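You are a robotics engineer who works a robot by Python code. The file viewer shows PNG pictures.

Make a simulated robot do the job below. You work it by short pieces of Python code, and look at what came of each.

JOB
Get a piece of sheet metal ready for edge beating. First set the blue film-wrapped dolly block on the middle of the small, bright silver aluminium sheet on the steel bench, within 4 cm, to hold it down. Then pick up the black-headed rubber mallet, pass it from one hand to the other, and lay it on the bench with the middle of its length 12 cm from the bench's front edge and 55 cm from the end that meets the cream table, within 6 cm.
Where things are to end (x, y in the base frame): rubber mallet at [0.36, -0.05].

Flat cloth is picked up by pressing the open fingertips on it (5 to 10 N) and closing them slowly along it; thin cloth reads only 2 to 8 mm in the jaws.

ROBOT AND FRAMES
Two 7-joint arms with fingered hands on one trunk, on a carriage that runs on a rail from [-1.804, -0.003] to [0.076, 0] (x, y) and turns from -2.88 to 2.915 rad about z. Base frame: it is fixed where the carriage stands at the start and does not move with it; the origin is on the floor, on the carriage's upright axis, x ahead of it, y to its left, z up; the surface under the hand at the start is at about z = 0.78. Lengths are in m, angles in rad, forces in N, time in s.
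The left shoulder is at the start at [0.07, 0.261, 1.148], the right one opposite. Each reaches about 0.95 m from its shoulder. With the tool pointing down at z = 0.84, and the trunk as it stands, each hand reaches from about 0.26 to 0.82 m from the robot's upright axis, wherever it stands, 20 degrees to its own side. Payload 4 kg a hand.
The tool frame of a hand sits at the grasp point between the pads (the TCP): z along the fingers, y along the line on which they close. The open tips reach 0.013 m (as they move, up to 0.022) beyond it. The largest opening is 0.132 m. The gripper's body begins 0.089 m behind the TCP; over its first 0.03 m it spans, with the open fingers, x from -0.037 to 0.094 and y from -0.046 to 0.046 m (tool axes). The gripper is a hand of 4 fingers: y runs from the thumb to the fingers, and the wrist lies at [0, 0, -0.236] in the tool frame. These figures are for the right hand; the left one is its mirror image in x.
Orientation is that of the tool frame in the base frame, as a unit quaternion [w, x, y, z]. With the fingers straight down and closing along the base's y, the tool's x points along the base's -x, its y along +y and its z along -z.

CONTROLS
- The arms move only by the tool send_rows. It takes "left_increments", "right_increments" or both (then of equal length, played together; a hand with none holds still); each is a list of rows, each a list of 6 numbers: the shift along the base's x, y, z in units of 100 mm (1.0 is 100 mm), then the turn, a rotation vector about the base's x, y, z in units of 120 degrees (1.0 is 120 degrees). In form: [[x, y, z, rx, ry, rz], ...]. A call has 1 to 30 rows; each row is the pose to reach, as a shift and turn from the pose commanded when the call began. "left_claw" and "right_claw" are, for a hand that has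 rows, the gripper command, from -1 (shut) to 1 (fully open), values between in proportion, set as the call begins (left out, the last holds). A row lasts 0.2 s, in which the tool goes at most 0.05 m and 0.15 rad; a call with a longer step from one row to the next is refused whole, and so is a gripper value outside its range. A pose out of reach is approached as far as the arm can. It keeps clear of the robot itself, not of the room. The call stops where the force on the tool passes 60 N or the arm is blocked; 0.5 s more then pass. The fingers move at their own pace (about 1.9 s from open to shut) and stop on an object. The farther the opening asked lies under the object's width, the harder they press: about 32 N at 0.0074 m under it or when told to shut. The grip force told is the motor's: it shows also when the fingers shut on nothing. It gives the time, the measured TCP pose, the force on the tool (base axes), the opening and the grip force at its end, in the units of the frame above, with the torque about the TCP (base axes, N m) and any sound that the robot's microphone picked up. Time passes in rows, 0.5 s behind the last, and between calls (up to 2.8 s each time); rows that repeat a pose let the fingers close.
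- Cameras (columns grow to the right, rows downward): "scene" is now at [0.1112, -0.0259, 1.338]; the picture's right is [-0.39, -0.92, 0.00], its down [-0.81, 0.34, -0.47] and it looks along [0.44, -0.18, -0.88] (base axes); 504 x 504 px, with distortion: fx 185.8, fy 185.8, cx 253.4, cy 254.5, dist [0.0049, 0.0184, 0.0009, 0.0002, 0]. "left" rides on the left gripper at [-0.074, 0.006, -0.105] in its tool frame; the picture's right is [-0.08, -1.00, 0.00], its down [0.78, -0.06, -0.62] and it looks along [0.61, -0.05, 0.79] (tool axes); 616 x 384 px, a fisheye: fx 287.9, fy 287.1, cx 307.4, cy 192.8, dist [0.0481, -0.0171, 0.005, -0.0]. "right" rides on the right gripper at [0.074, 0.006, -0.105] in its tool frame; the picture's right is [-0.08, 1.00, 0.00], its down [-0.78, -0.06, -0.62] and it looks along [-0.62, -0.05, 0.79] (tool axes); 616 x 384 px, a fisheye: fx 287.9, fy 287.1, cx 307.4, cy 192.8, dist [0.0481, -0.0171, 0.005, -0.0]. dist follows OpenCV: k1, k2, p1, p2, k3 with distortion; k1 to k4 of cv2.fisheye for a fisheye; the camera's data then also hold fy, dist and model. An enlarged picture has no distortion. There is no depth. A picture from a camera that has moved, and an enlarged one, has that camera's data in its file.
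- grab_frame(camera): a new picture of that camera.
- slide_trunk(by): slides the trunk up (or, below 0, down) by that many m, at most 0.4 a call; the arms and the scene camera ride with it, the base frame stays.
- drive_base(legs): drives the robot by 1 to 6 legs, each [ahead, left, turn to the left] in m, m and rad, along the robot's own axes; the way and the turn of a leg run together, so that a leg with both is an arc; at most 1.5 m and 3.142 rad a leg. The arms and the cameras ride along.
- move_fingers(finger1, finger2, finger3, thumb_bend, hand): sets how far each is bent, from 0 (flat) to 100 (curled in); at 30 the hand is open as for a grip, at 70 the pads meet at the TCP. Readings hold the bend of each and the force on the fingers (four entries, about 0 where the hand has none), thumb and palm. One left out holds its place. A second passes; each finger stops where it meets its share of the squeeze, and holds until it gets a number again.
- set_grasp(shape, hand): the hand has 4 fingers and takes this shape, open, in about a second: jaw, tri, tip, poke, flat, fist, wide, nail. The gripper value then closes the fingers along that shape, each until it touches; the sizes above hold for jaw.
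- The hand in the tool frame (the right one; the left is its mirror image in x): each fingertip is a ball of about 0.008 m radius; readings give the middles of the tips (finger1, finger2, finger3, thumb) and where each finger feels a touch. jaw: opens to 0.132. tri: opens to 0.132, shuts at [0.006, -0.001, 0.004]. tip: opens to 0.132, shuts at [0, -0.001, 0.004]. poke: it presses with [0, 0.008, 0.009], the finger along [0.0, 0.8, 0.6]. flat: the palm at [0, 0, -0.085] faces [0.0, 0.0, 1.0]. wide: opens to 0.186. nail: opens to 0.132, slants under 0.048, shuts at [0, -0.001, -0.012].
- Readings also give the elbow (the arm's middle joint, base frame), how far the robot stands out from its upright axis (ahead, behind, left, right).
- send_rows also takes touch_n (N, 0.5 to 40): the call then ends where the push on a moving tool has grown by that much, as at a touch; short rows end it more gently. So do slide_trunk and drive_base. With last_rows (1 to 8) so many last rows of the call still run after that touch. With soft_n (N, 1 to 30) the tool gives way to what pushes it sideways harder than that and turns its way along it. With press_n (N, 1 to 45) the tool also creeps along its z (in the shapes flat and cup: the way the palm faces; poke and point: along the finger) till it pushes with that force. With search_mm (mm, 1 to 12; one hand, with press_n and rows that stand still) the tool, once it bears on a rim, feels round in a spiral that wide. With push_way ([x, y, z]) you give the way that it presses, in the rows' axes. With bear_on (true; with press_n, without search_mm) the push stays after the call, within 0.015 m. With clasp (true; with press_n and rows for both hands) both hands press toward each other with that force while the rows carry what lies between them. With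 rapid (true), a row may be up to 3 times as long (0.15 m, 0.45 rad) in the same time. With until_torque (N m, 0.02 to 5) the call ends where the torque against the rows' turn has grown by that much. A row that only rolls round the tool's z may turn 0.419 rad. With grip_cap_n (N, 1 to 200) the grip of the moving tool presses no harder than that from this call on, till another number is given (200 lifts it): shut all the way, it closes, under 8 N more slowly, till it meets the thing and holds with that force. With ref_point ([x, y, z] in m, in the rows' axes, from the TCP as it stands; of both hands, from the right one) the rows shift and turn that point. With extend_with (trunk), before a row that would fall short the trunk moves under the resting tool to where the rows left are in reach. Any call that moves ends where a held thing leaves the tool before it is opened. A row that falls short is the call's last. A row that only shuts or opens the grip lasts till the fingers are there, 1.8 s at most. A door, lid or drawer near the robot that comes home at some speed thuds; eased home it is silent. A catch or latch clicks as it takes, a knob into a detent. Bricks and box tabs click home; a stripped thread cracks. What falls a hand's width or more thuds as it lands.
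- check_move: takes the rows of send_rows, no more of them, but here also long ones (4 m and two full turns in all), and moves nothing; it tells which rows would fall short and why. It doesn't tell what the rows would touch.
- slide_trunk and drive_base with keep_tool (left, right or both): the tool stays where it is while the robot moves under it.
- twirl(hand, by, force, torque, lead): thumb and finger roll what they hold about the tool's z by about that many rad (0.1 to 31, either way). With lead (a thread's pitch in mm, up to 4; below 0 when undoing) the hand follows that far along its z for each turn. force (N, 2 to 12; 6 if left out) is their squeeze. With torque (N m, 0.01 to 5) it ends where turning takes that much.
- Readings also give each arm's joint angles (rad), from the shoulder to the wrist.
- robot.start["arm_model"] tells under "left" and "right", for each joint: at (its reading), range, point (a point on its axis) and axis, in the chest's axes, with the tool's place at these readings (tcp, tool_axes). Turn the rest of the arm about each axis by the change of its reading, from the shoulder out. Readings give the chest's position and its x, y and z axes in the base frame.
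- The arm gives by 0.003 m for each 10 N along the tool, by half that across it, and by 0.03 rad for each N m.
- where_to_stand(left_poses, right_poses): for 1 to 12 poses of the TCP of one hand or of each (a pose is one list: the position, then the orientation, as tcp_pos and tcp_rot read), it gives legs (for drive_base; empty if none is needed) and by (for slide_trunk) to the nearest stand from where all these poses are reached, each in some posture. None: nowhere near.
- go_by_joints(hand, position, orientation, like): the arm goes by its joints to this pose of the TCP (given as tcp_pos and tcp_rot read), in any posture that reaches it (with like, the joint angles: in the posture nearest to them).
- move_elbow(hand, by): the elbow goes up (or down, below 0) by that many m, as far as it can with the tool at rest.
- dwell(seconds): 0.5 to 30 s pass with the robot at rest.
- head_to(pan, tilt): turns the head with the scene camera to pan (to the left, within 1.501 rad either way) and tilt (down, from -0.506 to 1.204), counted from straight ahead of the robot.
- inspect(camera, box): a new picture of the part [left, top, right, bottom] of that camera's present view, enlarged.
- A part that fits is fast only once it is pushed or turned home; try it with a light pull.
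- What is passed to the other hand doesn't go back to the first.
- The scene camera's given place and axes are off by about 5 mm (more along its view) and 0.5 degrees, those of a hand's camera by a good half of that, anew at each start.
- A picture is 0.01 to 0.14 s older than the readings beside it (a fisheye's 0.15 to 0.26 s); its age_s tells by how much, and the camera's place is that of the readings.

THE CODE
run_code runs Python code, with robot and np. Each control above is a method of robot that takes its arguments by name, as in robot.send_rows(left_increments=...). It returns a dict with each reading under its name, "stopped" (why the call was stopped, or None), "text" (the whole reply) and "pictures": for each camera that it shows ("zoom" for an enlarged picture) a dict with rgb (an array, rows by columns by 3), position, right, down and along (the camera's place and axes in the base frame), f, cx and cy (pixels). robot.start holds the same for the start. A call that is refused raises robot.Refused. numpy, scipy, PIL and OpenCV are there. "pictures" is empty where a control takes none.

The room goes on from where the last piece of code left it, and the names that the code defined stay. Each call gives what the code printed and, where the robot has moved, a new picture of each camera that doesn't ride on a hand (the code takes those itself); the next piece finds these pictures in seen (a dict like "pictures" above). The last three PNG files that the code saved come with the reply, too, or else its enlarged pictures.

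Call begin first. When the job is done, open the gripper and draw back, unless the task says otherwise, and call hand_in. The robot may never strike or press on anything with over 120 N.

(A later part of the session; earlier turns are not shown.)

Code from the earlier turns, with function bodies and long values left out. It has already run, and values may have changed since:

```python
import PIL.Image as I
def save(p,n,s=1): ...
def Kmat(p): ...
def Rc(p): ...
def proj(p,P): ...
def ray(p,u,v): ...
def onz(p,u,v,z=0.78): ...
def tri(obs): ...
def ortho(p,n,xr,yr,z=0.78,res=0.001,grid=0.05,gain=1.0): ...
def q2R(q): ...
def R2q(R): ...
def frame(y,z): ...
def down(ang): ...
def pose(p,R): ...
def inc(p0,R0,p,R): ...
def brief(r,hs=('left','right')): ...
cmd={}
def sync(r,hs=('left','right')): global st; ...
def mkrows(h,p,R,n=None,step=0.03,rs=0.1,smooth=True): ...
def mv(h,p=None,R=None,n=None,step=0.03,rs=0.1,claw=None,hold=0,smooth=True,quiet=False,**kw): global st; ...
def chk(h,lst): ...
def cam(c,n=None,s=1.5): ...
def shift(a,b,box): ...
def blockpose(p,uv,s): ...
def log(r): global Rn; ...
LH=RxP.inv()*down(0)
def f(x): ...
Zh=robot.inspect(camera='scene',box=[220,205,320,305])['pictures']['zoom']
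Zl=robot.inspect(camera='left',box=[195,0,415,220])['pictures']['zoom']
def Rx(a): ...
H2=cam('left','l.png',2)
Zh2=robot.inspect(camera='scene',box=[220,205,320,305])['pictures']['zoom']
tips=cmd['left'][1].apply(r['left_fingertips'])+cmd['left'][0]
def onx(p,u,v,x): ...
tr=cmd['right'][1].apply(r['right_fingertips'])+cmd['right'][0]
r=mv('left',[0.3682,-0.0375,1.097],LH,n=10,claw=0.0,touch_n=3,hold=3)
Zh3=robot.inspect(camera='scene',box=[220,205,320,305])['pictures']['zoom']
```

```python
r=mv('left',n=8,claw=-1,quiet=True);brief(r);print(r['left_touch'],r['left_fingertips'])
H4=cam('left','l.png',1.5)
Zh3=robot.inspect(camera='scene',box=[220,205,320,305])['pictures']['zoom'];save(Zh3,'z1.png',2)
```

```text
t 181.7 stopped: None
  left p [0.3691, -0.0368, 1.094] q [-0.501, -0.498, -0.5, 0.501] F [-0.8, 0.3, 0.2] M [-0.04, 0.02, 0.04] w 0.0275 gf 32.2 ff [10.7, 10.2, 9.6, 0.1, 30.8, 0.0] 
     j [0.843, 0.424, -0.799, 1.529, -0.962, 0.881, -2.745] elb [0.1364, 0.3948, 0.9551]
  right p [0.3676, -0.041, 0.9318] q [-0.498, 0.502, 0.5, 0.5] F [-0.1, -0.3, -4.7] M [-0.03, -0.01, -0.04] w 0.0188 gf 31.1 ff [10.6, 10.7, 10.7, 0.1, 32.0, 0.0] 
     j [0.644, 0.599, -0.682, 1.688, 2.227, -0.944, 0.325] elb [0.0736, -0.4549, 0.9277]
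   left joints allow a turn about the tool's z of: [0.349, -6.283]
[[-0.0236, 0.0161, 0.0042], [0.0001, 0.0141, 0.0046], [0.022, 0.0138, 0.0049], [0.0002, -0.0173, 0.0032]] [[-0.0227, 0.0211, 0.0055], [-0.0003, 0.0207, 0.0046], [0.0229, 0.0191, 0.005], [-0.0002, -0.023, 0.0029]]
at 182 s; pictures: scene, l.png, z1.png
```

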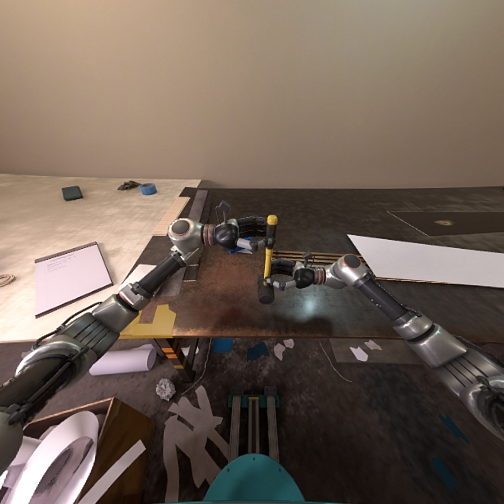

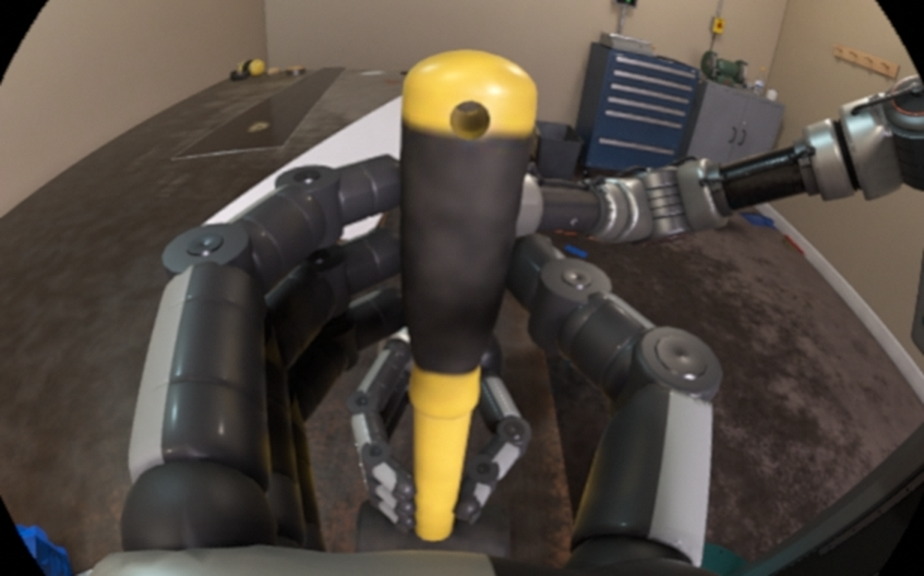

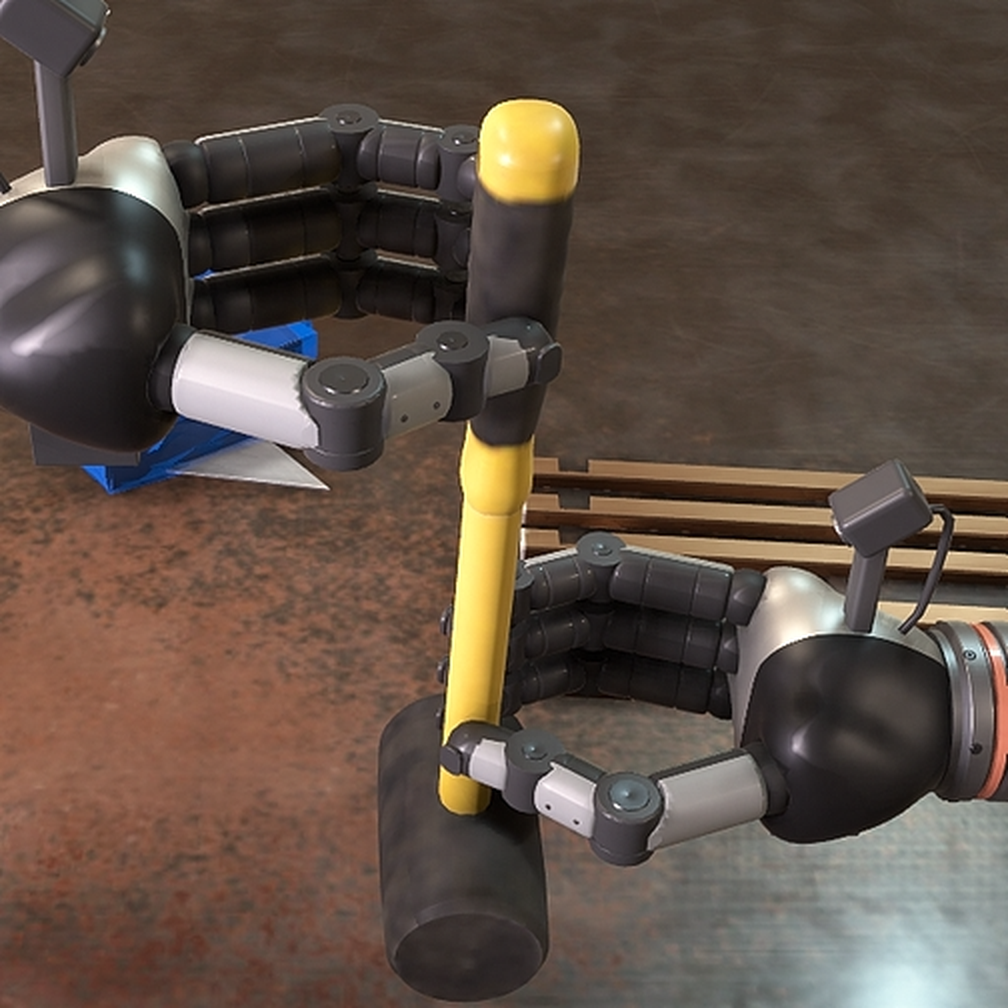

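```python
sync(r)
r=mv('right',n=6,claw=0.1,quiet=True);brief(r);print(r.get('left_mean force'))
if r['left_gripper_width']>0.02:
    r=mv('right',cmd['right'][0]+[0,-0.12,0],step=0.015,quiet=True)
    r=mv('right',[0.37,-0.38,1.02],Rx(40)*down(0),quiet=True);brief(r)
sync(r)
H5=cam('left','l.png',1.5)
Zh4=robot.inspect(camera='scene',box=[215,205,325,315])['pictures']['zoom'];save(Zh4,'z1.png',2)
```

```text
t 184.2 stopped: None
  left p [0.3676, -0.0369, 1.0936] q [-0.501, -0.498, -0.499, 0.502] F [-0.3, 0.6, -1.3] M [0.01, 0.01, -0.04] w 0.0275 gf 31.6 ff [11.0, 10.9, 9.9, 0.1, 31.6, 0.0] 
     j [0.843, 0.424, -0.799, 1.527, -0.96, 0.883, -2.747] elb [0.1364, 0.3948, 0.9551]
  right p [0.3691, -0.041, 0.932] q [-0.5, 0.5, 0.5, 0.5] F [-0.6, 0.8, 0.3] M [-0.01, 0.02, -0.01] w 0.0719 gf 0.1 ff [0.0, 0.0, 0.0, 0.0, 0.0, 0.1] 
     j [0.644, 0.599, -0.682, 1.688, 2.229, -0.948, 0.325] elb [0.0736, -0.4549, 0.9277]
   right joints allow a turn about the tool's z of: [2.967, -3.491]
[-0.14, 0.02, 0.16]
t 190.1 stopped: None
  left p [0.3677, -0.0369, 1.0934] q [-0.5, -0.499, -0.499, 0.502] F [0.0, 0.9, -0.1] M [-0.02, 0.03, 0.03] w 0.0275 gf 32.4 ff [10.8, 10.9, 10.0, 0.0, 31.6, 0.0] 
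     j [0.841, 0.424, -0.799, 1.527, -0.96, 0.883, -2.749] elb [0.1364, 0.3948, 0.9551]
  right p [0.3698, -0.381, 1.0203] q [-0.245, 0.664, 0.663, 0.244] F [0.0, -0.3, 0.1] M [0.01, 0.0, 0.02] w 0.072 gf 0.0 ff [0.0, 0.1, 0.1, 0.0, 0.1, 0.0] 
     j [1.077, 1.087, -0.688, 1.63, 1.998, -1.669, 0.578] elb [0.0427, -0.5811, 1.1004]
   right joints allow a turn about the tool's z of: [2.443, -3.665]
at 190 s; pictures: scene, l.png, z1.png
```

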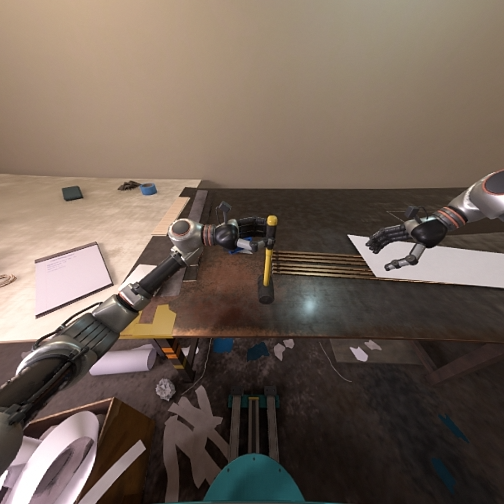

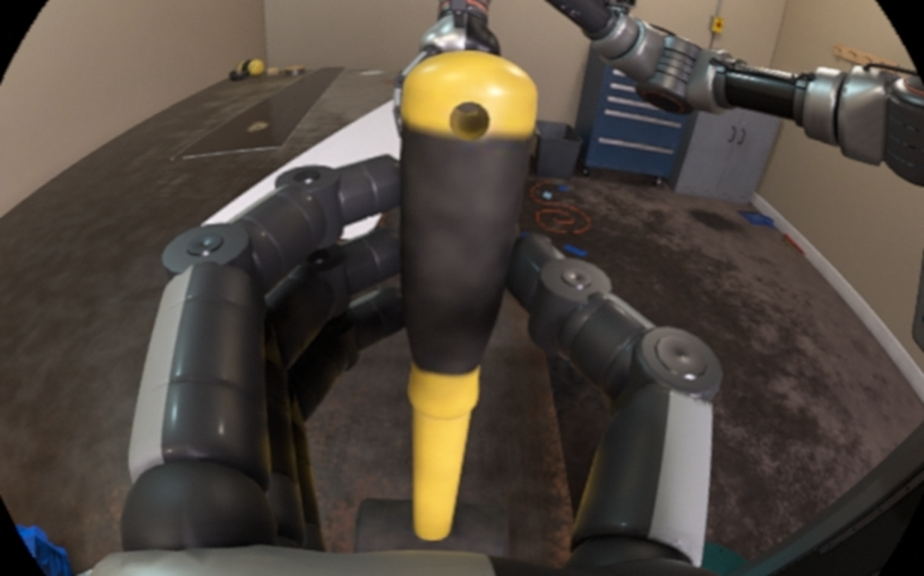

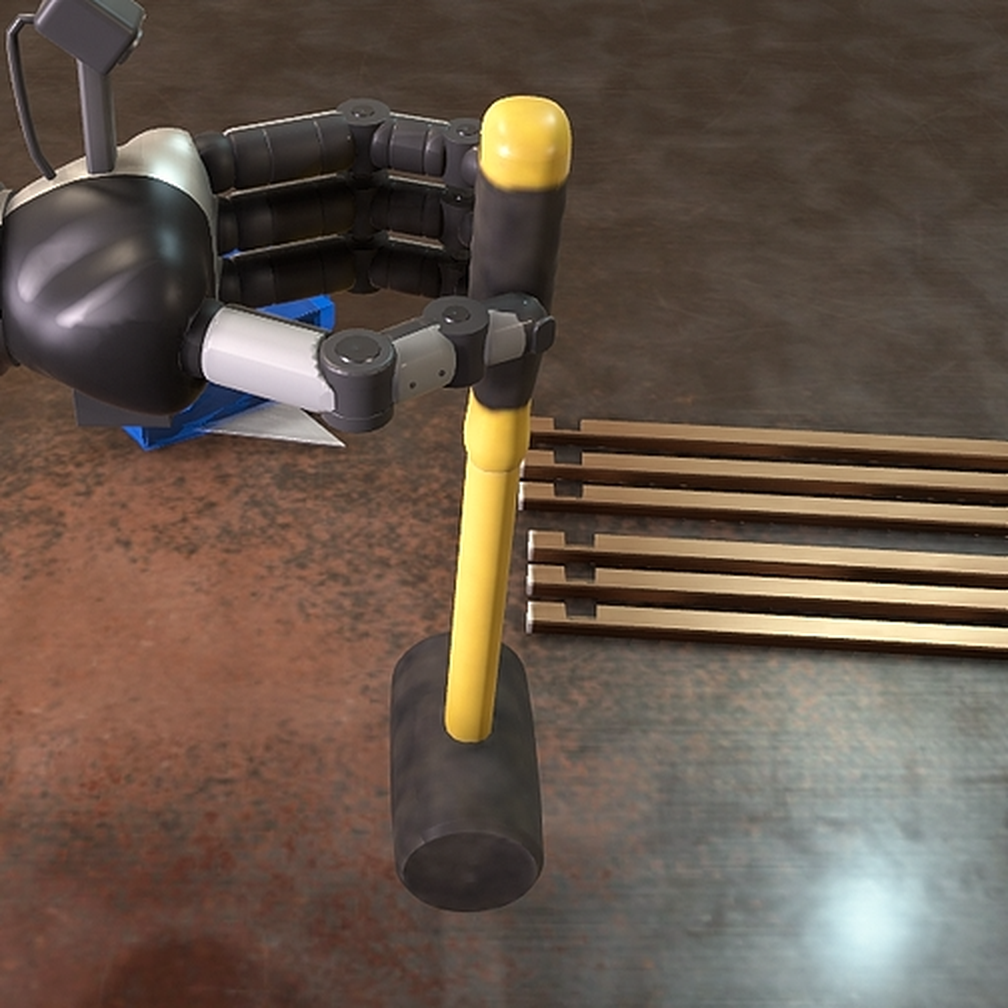

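```python
print('head face',onx(Zh4,468/2,871/2,0.368-0.051))
r=mv('right',[0.37,-0.45,1.02],down(0),claw=1,quiet=True);sync(r)
r=mv('left',[0.36,0.126,1.06],LH,step=0.012,hold=3);print(r['left_mean force'])
r=mv('left',[0.36,0.126,1.028],LH,n=20,smooth=False,touch_n=2.5)
Zh5=robot.inspect(camera='scene',box=[170,205,290,325])['pictures']['zoom'];save(Zh5,'z1.png',2)
```

```text
head face [ 0.317  -0.0423  0.8613]
t 198.3 stopped: None
  left p [0.3603, 0.1258, 1.0639] q [0.5, 0.502, 0.499, -0.499] F [0.1, 1.1, -0.2] M [-0.02, -0.02, 0.01] w 0.0275 gf 32.1 ff [10.6, 10.7, 10.3, 0.0, 31.5, 0.0] 
     j [0.672, 0.679, -0.606, 1.539, -0.787, 1.136, -2.906] elb [0.0684, 0.4826, 0.9519]
   left joints allow a turn about the tool's z of: [0.175, -6.283]
[0.11, -0.02, -0.25]
t 201.9 stopped: stopped in row 15 (left hand): the force on the tool changed by as much as was asked; the commanded pose now lies on the row's line, as far along as the tool got
  left p [0.359, 0.1238, 1.0396] q [0.501, 0.501, 0.499, -0.498] F [1.6, -0.8, -0.1] M [-0.05, -0.01, 0.06] w 0.0275 gf 32.2 ff [11.3, 10.1, 11.2, 0.0, 32.2, 0.1] 
     j [0.623, 0.646, -0.571, 1.513, -0.822, 1.164, -2.937] elb [0.0633, 0.4731, 0.9359]
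   left joints allow a turn about the tool's z of: [0.175, -6.283] | stopped in row 15 (left hand): the force on the tool changed by as much as was asked; the commanded pose now lies on the row's line, as far along as the tool got
at 202 s; pictures: scene, z1.png
```

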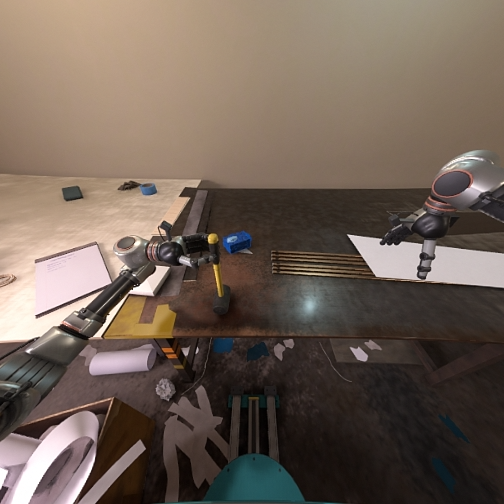

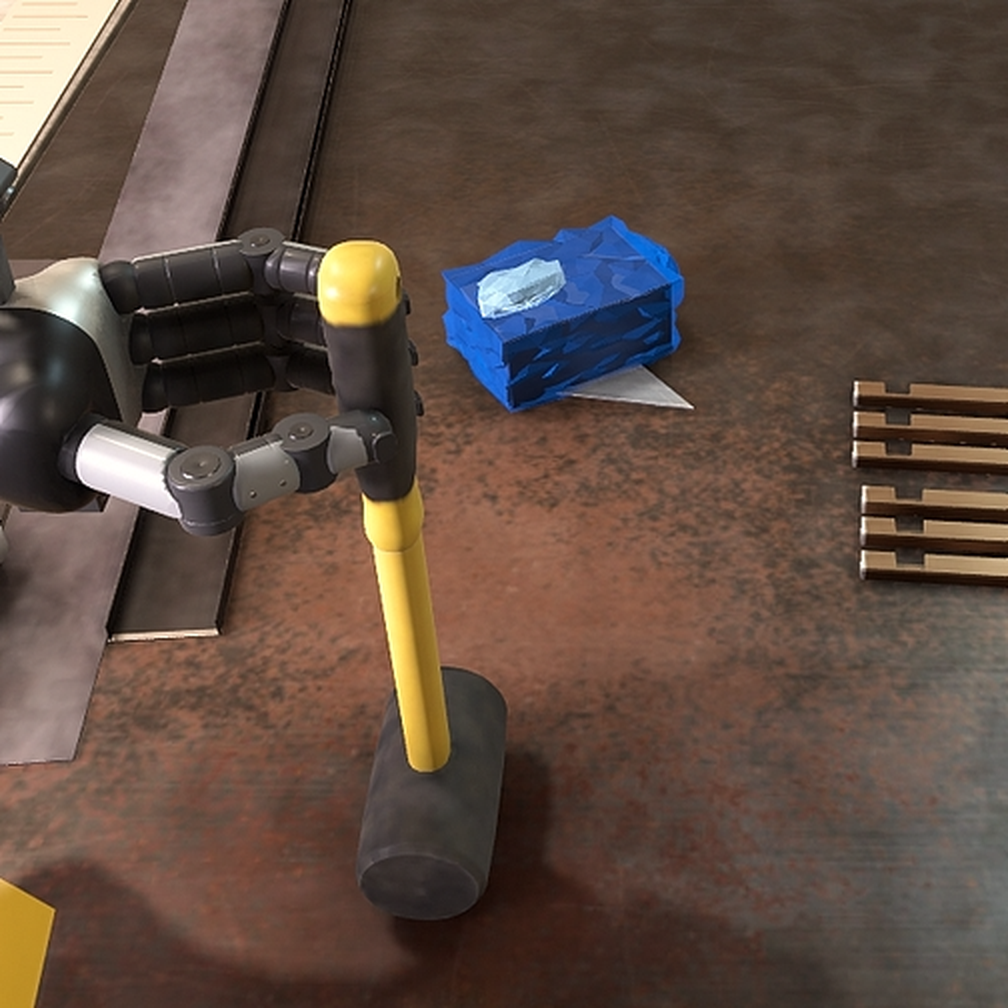

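```python
v=np.array([0,-0.001,0.229])
def arc(th): return np.array([0,-0.029*np.radians(th),0])+Rx(th).apply(v)
def roll(a,b,n,dz=0.0,**kw):
    ts=np.arange(1,n+1)/n;ts=0.5*ts+0.5*ts*ts*(3-2*ts)
    rows=[[float(x) for x in np.r_[(arc(a+(b-a)*t)-arc(a)+[0,0,dz*t])/0.1,(b-a)*t/120,0,0]] for t in ts]
    r=robot.send_rows(left_increments=rows+[rows[-1]]*3,**kw);sync(r,('left',))
    print(b,r['stopped'],r['left_tcp_pos'],np.degrees((cmd['left'][1]*LH.inv()).as_rotvec()),r.get('left_mean force'),r['left_moment'],r['left_gripper_width'],r['left_finger forces'],r['left_joint angles'])
    if 'reach' in r['text']: print(r['text'][-300:])
    return r
p0=cmd['left'][0]
chk('left',[(p0+arc(t)-arc(0),Rx(t)*LH) for t in range(10,93,9)])
r=roll(0,15,10,dz=-0.002)
r=roll(15,35,12)
cam('left','l.png',1.5)
Zh5=robot.inspect(camera='scene',box=[180,205,320,345])['pictures']['zoom'];save(Zh5,'z1.png',2)
```

```text
every row is in reach
left fingertips at the last pose, as now bent (base frame): [[0.381, -0.172, 0.8], [0.381, -0.149, 0.8], [0.379, -0.126, 0.801], [0.337, -0.149, 0.802]]
15 None [0.3602, 0.0571, 1.0314] [15.174  -0.4598  0.3449] [0.87, -1.65, 5.03] [-0.05, 0.05, -0.01] 0.0275 [11.7, 10.1, 10.8, 0.1, 32.3, 0.1] [0.813, 0.628, -0.75, 1.566, -1.073, 1.086, -2.695]
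35 None [0.3594, -0.0249, 0.9975] [35.094  -0.5238  0.1746] [0.94, -2.92, 3.7] [-0.04, 0.06, -0.08] 0.0274 [11.2, 10.5, 10.1, 0.0, 31.3, 0.0] [1.068, 0.501, -0.997, 1.534, -1.389, 1.117, -2.372]
at 208 s; pictures: scene, l.png, z1.png
```

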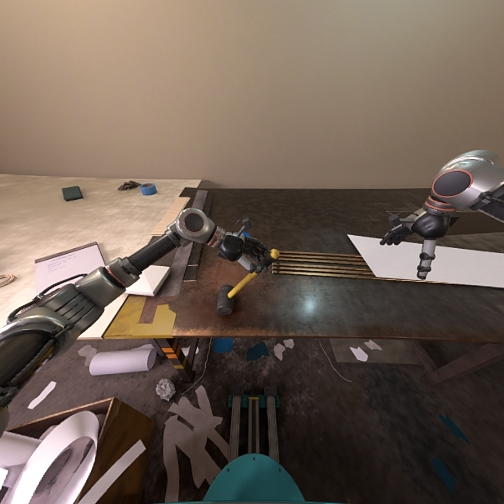

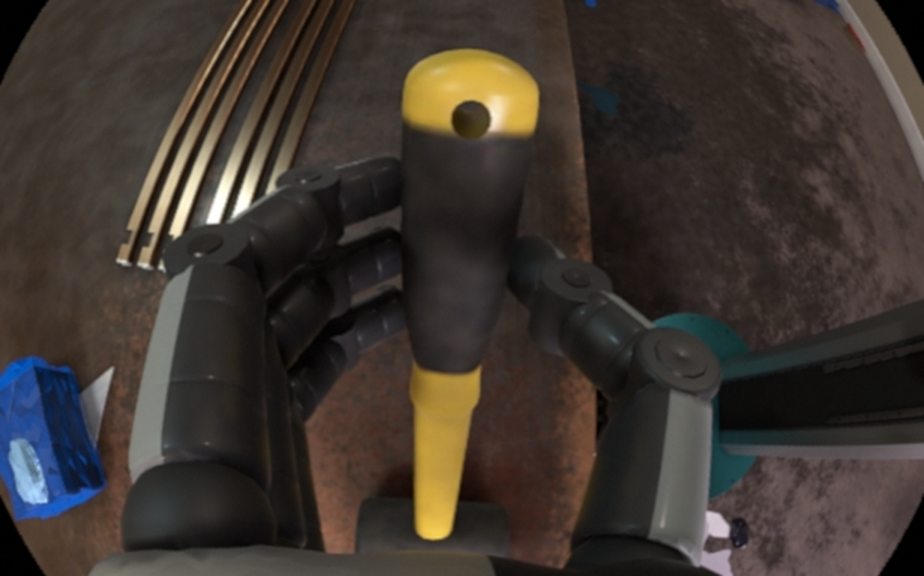

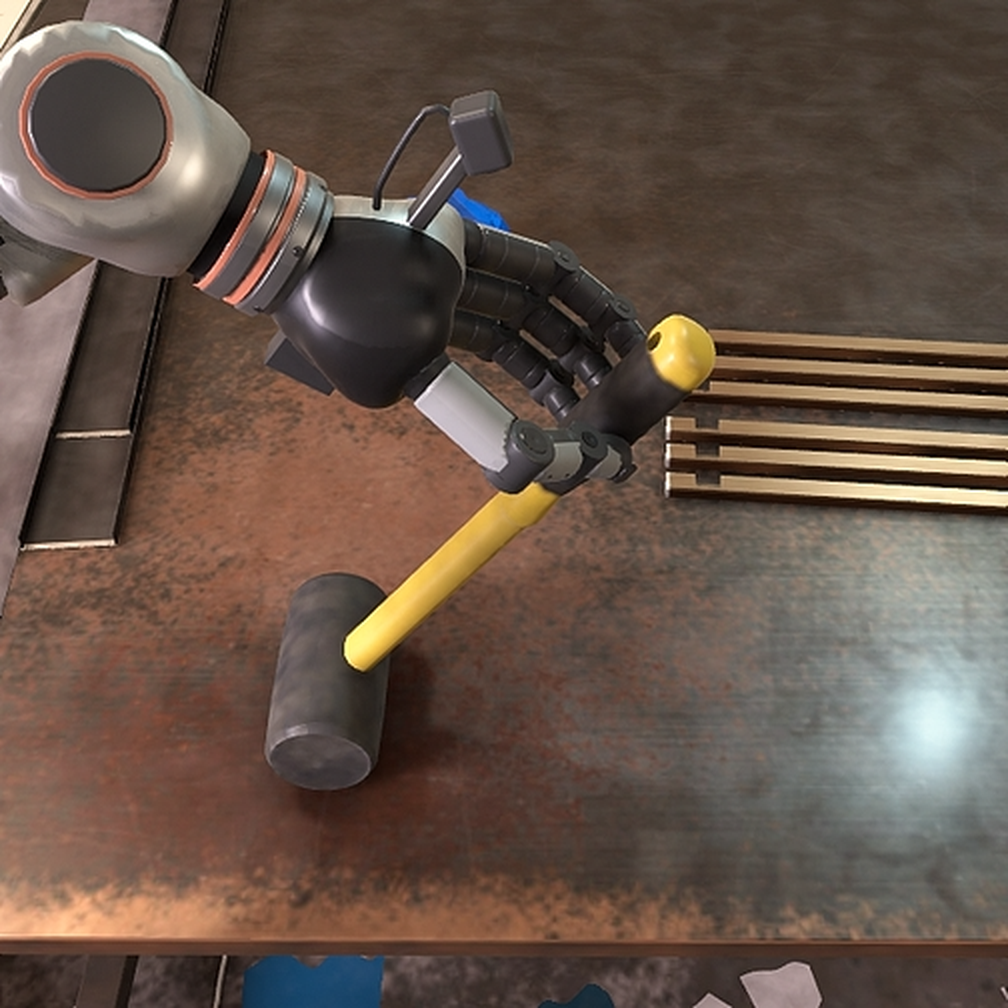

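```python
r=roll(35,60,14)
if not r['stopped']: r=roll(60,86,16)
cam('left','l.png',1.5)
Zh5=robot.inspect(camera='scene',box=[195,215,335,355])['pictures']['zoom'];save(Zh5,'z1.png',2)
```

```text
60 None [0.3607, -0.1039, 0.9238] [60.2569 -0.3601 -0.2401] [0.01, -0.63, -0.05] [0.01, 0.06, 0.02] 0.0274 [11.7, 10.4, 9.8, 0.0, 31.7, 0.1] [1.278, 0.208, -1.262, 1.307, -1.646, 1.279, -2.142]
86 None [0.3596, -0.1467, 0.8244] [86.1922 -0.3153 -0.1892] [-0.21, 1.89, 0.18] [-0.01, 0.06, 0.03] 0.0274 [11.0, 10.6, 9.9, 0.1, 31.6, 0.1] [1.335, -0.173, -1.494, 0.841, -1.787, 1.445, -2.138]
at 216 s; pictures: scene, l.png, z1.png
```

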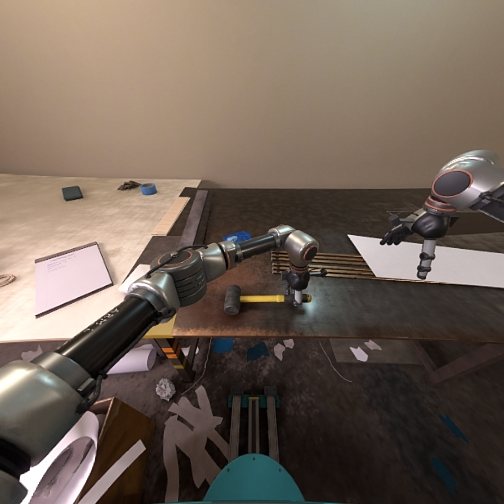

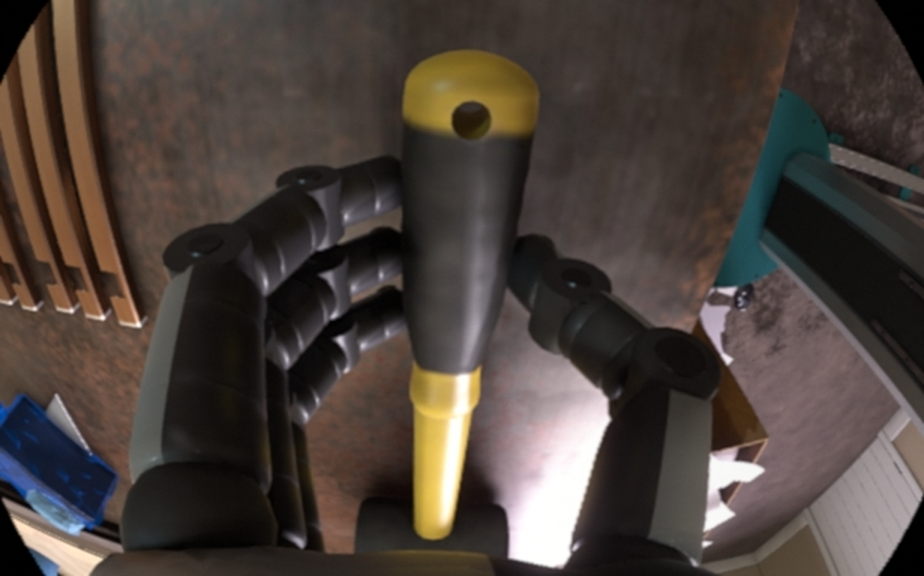

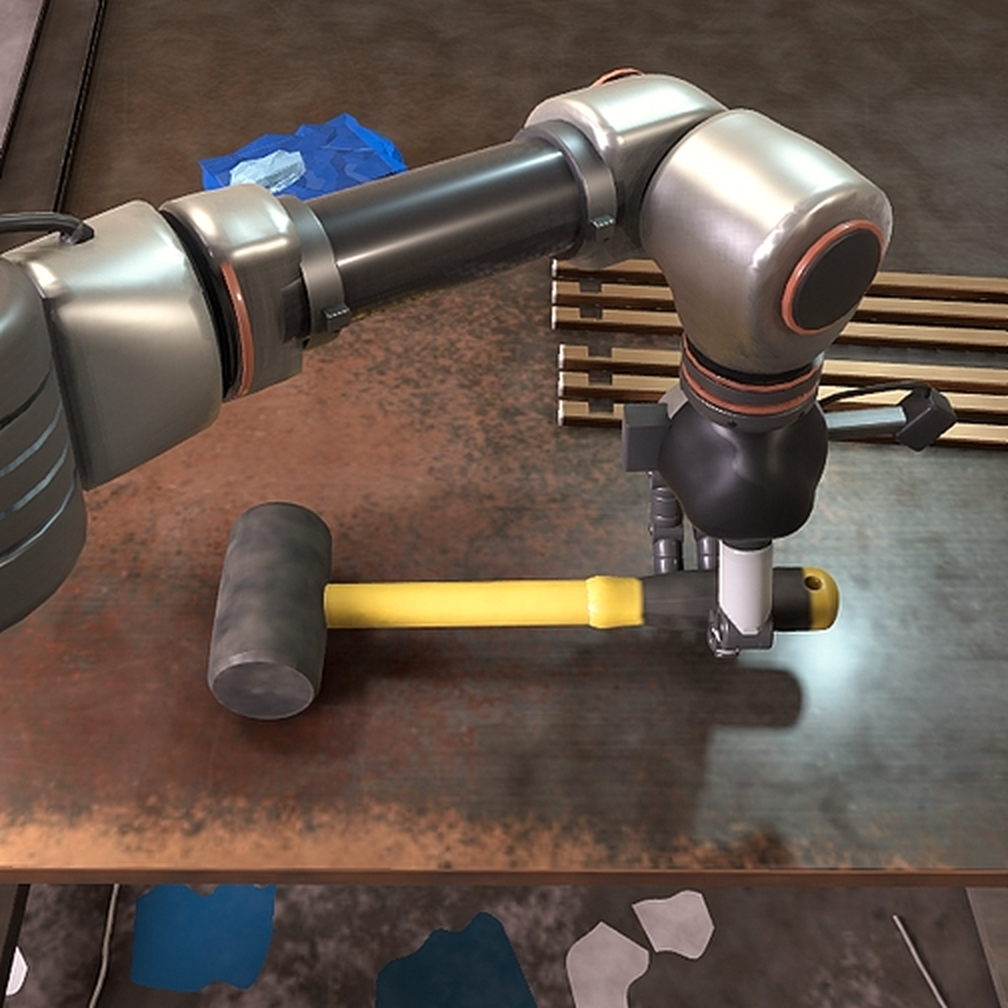

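```python
r=roll(86,93,16,touch_n=3)
Zh5=robot.inspect(camera='scene',box=[250,255,334,339])['pictures']['zoom'];save(Zh5,'z1.png',2)
```

```text
93 stopped in row 15 (left hand): the force on the tool changed by as much as was asked; the commanded pose now lies on the row's line, as far along as the tool got [0.36, -0.1506, 0.7981] [92.3498 -0.192  -0.064 ] None [0.0, 0.08, -0.01] 0.0274 [10.9, 10.7, 10.1, 0.0, 31.6, 0.1] [1.323, -0.281, -1.546, 0.672, -1.817, 1.475, -2.18]
at 220 s; pictures: scene, z1.png
```

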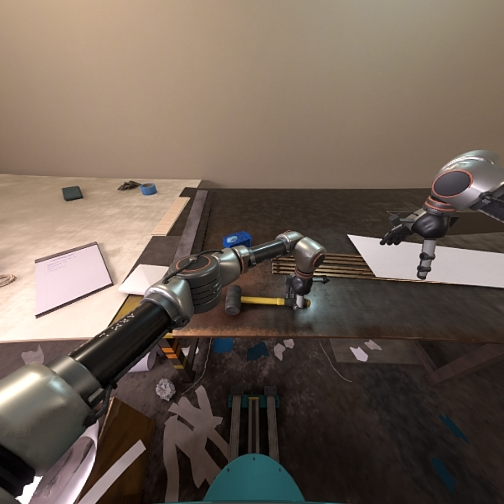

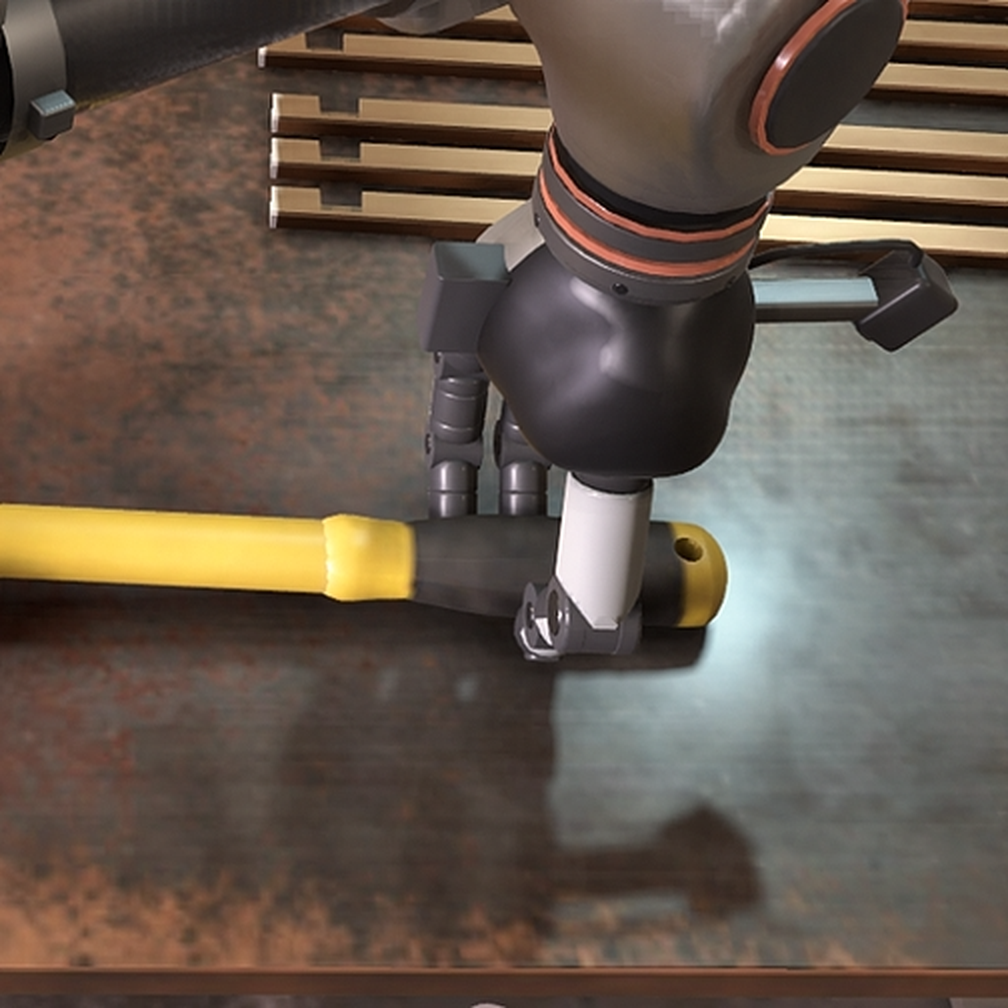

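```python
r=mv('left',n=6,claw=0.2)
r=mv('left',[0.355,-0.145,0.93],step=0.015)
r=mv('left',[0.36,-0.12,1.0],down(0),claw=1,hold=2)
F1=cam('left','l.png',1.5)
r=mv('left',[0.38,0.36,1.04],down(30))
F2=cam('scene')
Zf=robot.inspect(camera='scene',box=[200,210,330,340])['pictures']['zoom'];save(Zf,'z1.png',2)
a=ortho(F1,'o.png',(0.2,0.5),(-0.3,0.55),z=0.80,res=0.0008,grid=0.05,gain=1.4)
b=ortho(Zf,'o.png',(0.2,0.5),(-0.3,0.55),z=0.80,res=0.0008,grid=0.05,gain=1.4)
I.fromarray(np.vstack([a,b])).save('o.png')
```

```text
t 222.2 stopped: None
  left p [0.3608, -0.1478, 0.7988] q [-0.013, 0.708, 0.706, 0.016] F [-0.1, 0.1, -0.6] M [-0.01, -0.01, -0.02] w 0.078 gf 0.1 ff [0.1, 0.0, 0.0, 0.1, 0.1, 0.0] 
     j [1.323, -0.276, -1.548, 0.679, -1.819, 1.475, -2.176] elb [0.205, 0.1303, 1.0869]
   left joints allow a turn about the tool's z of: [0.698, -5.236]
t 225.2 stopped: None
  left p [0.3544, -0.1462, 0.9307] q [-0.015, 0.708, 0.706, 0.018] F [-0.3, 0.1, -0.2] M [0.03, -0.01, -0.02] w 0.078 gf 0.2 ff [0.0, 0.0, 0.1, 0.0, 0.1, 0.1] 
     j [1.518, -0.232, -1.466, 0.826, -1.716, 1.66, -2.096] elb [0.2191, 0.1414, 1.1524]
   left joints allow a turn about the tool's z of: [0.873, -5.061]
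t 226.5 stopped: None
  left p [0.3613, -0.1208, 0.999] q [0.003, 0.709, 0.705, 0.002] F [0.2, -0.9, -0.2] M [-0.03, 0.04, 0.03] w 0.1314 gf 0.2 ff [0.1, 0.0, 0.1, 0.0, 0.0, 0.0] 
     j [1.606, -0.136, -1.398, 0.92, -1.649, 1.721, -2.093] elb [0.2252, 0.1808, 1.187]
   left joints allow a turn about the tool's z of: [0.873, -5.061]
t 231.8 stopped: None
  left p [0.3788, 0.3599, 1.0408] q [0.0, 0.499, 0.867, -0.002] F [-0.1, 1.0, -0.2] M [0.0, -0.02, -0.03] w 0.1318 gf 0.0 ff [0.0, 0.1, 0.0, 0.0, 0.0, 0.0] 
     j [1.585, 0.909, -1.285, 1.395, -1.609, 1.868, -2.135] elb [0.117, 0.5382, 1.1822]
   left joints allow a turn about the tool's z of: [0.873, -5.061]
at 232 s; pictures: scene, l.png, z1.png, o.png
```

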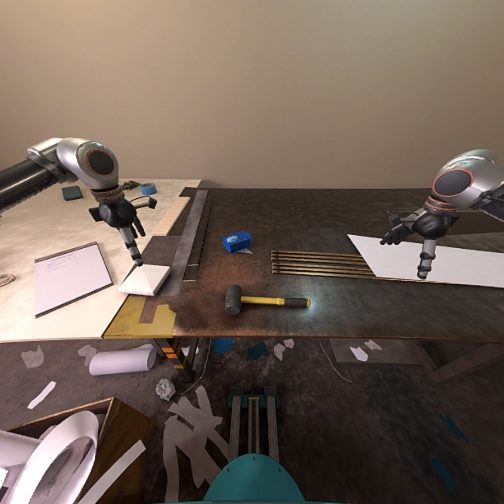

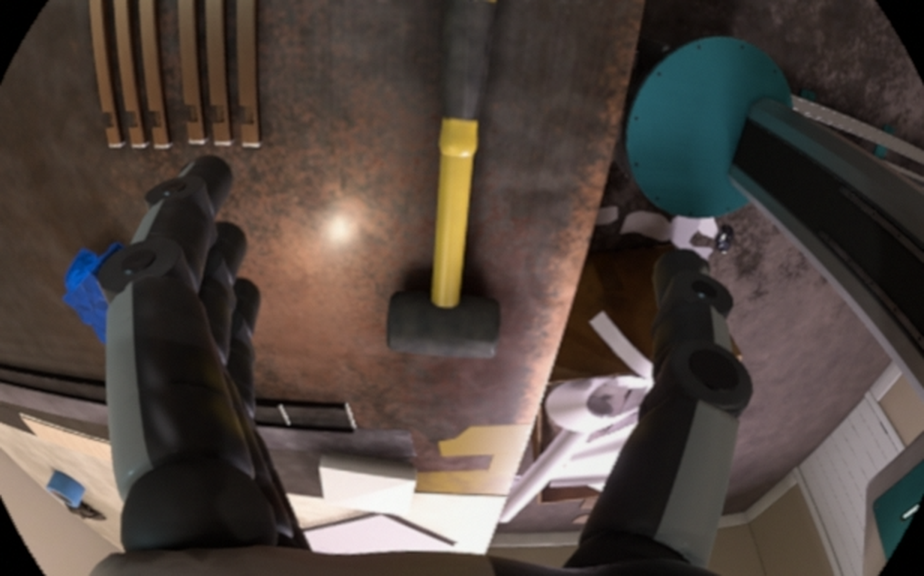

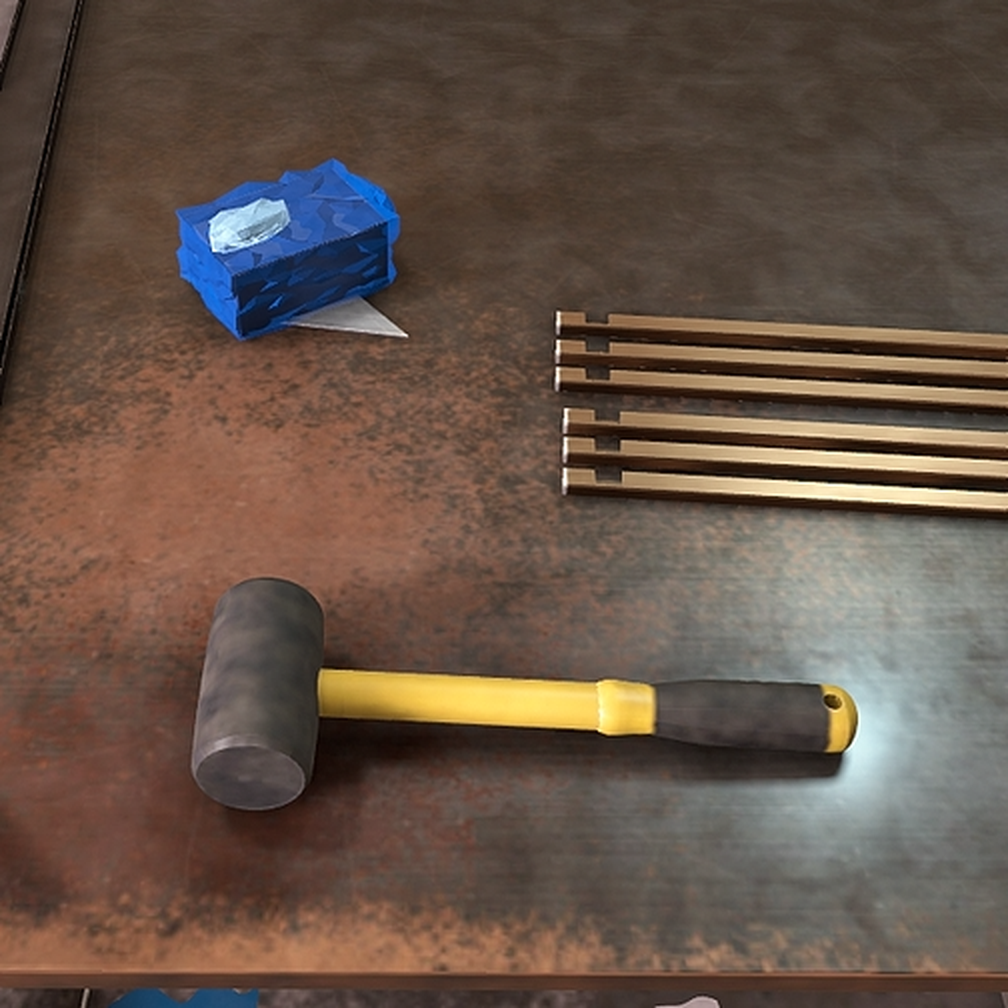

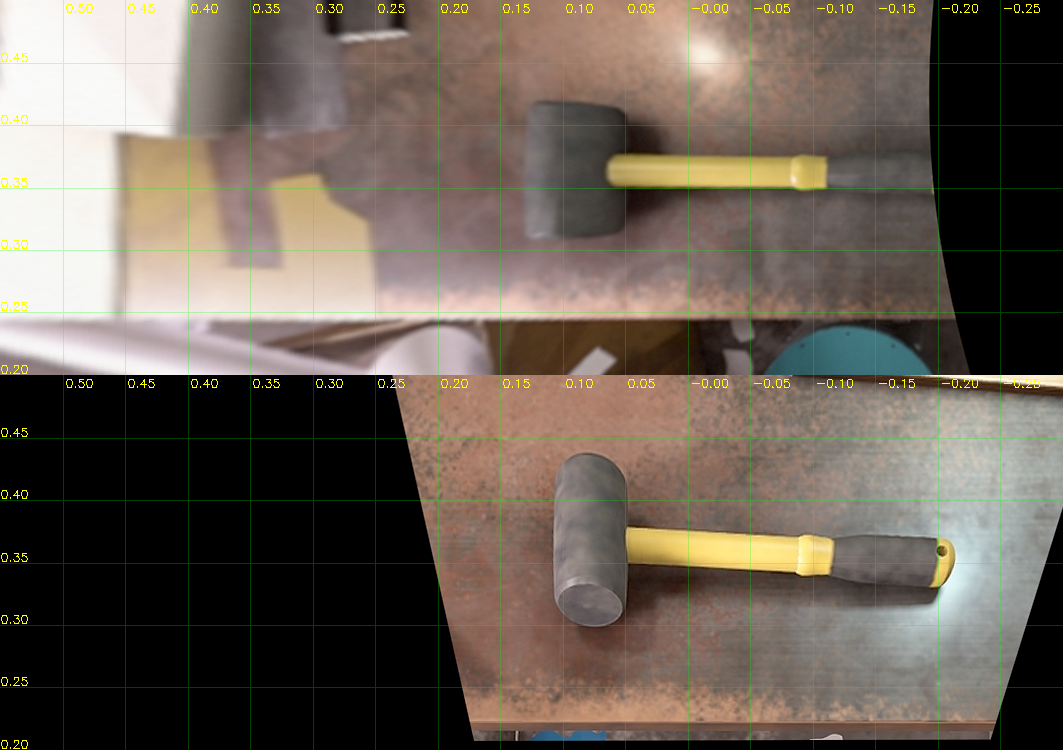

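Request:
hand_in()

```text
Handed in.
```

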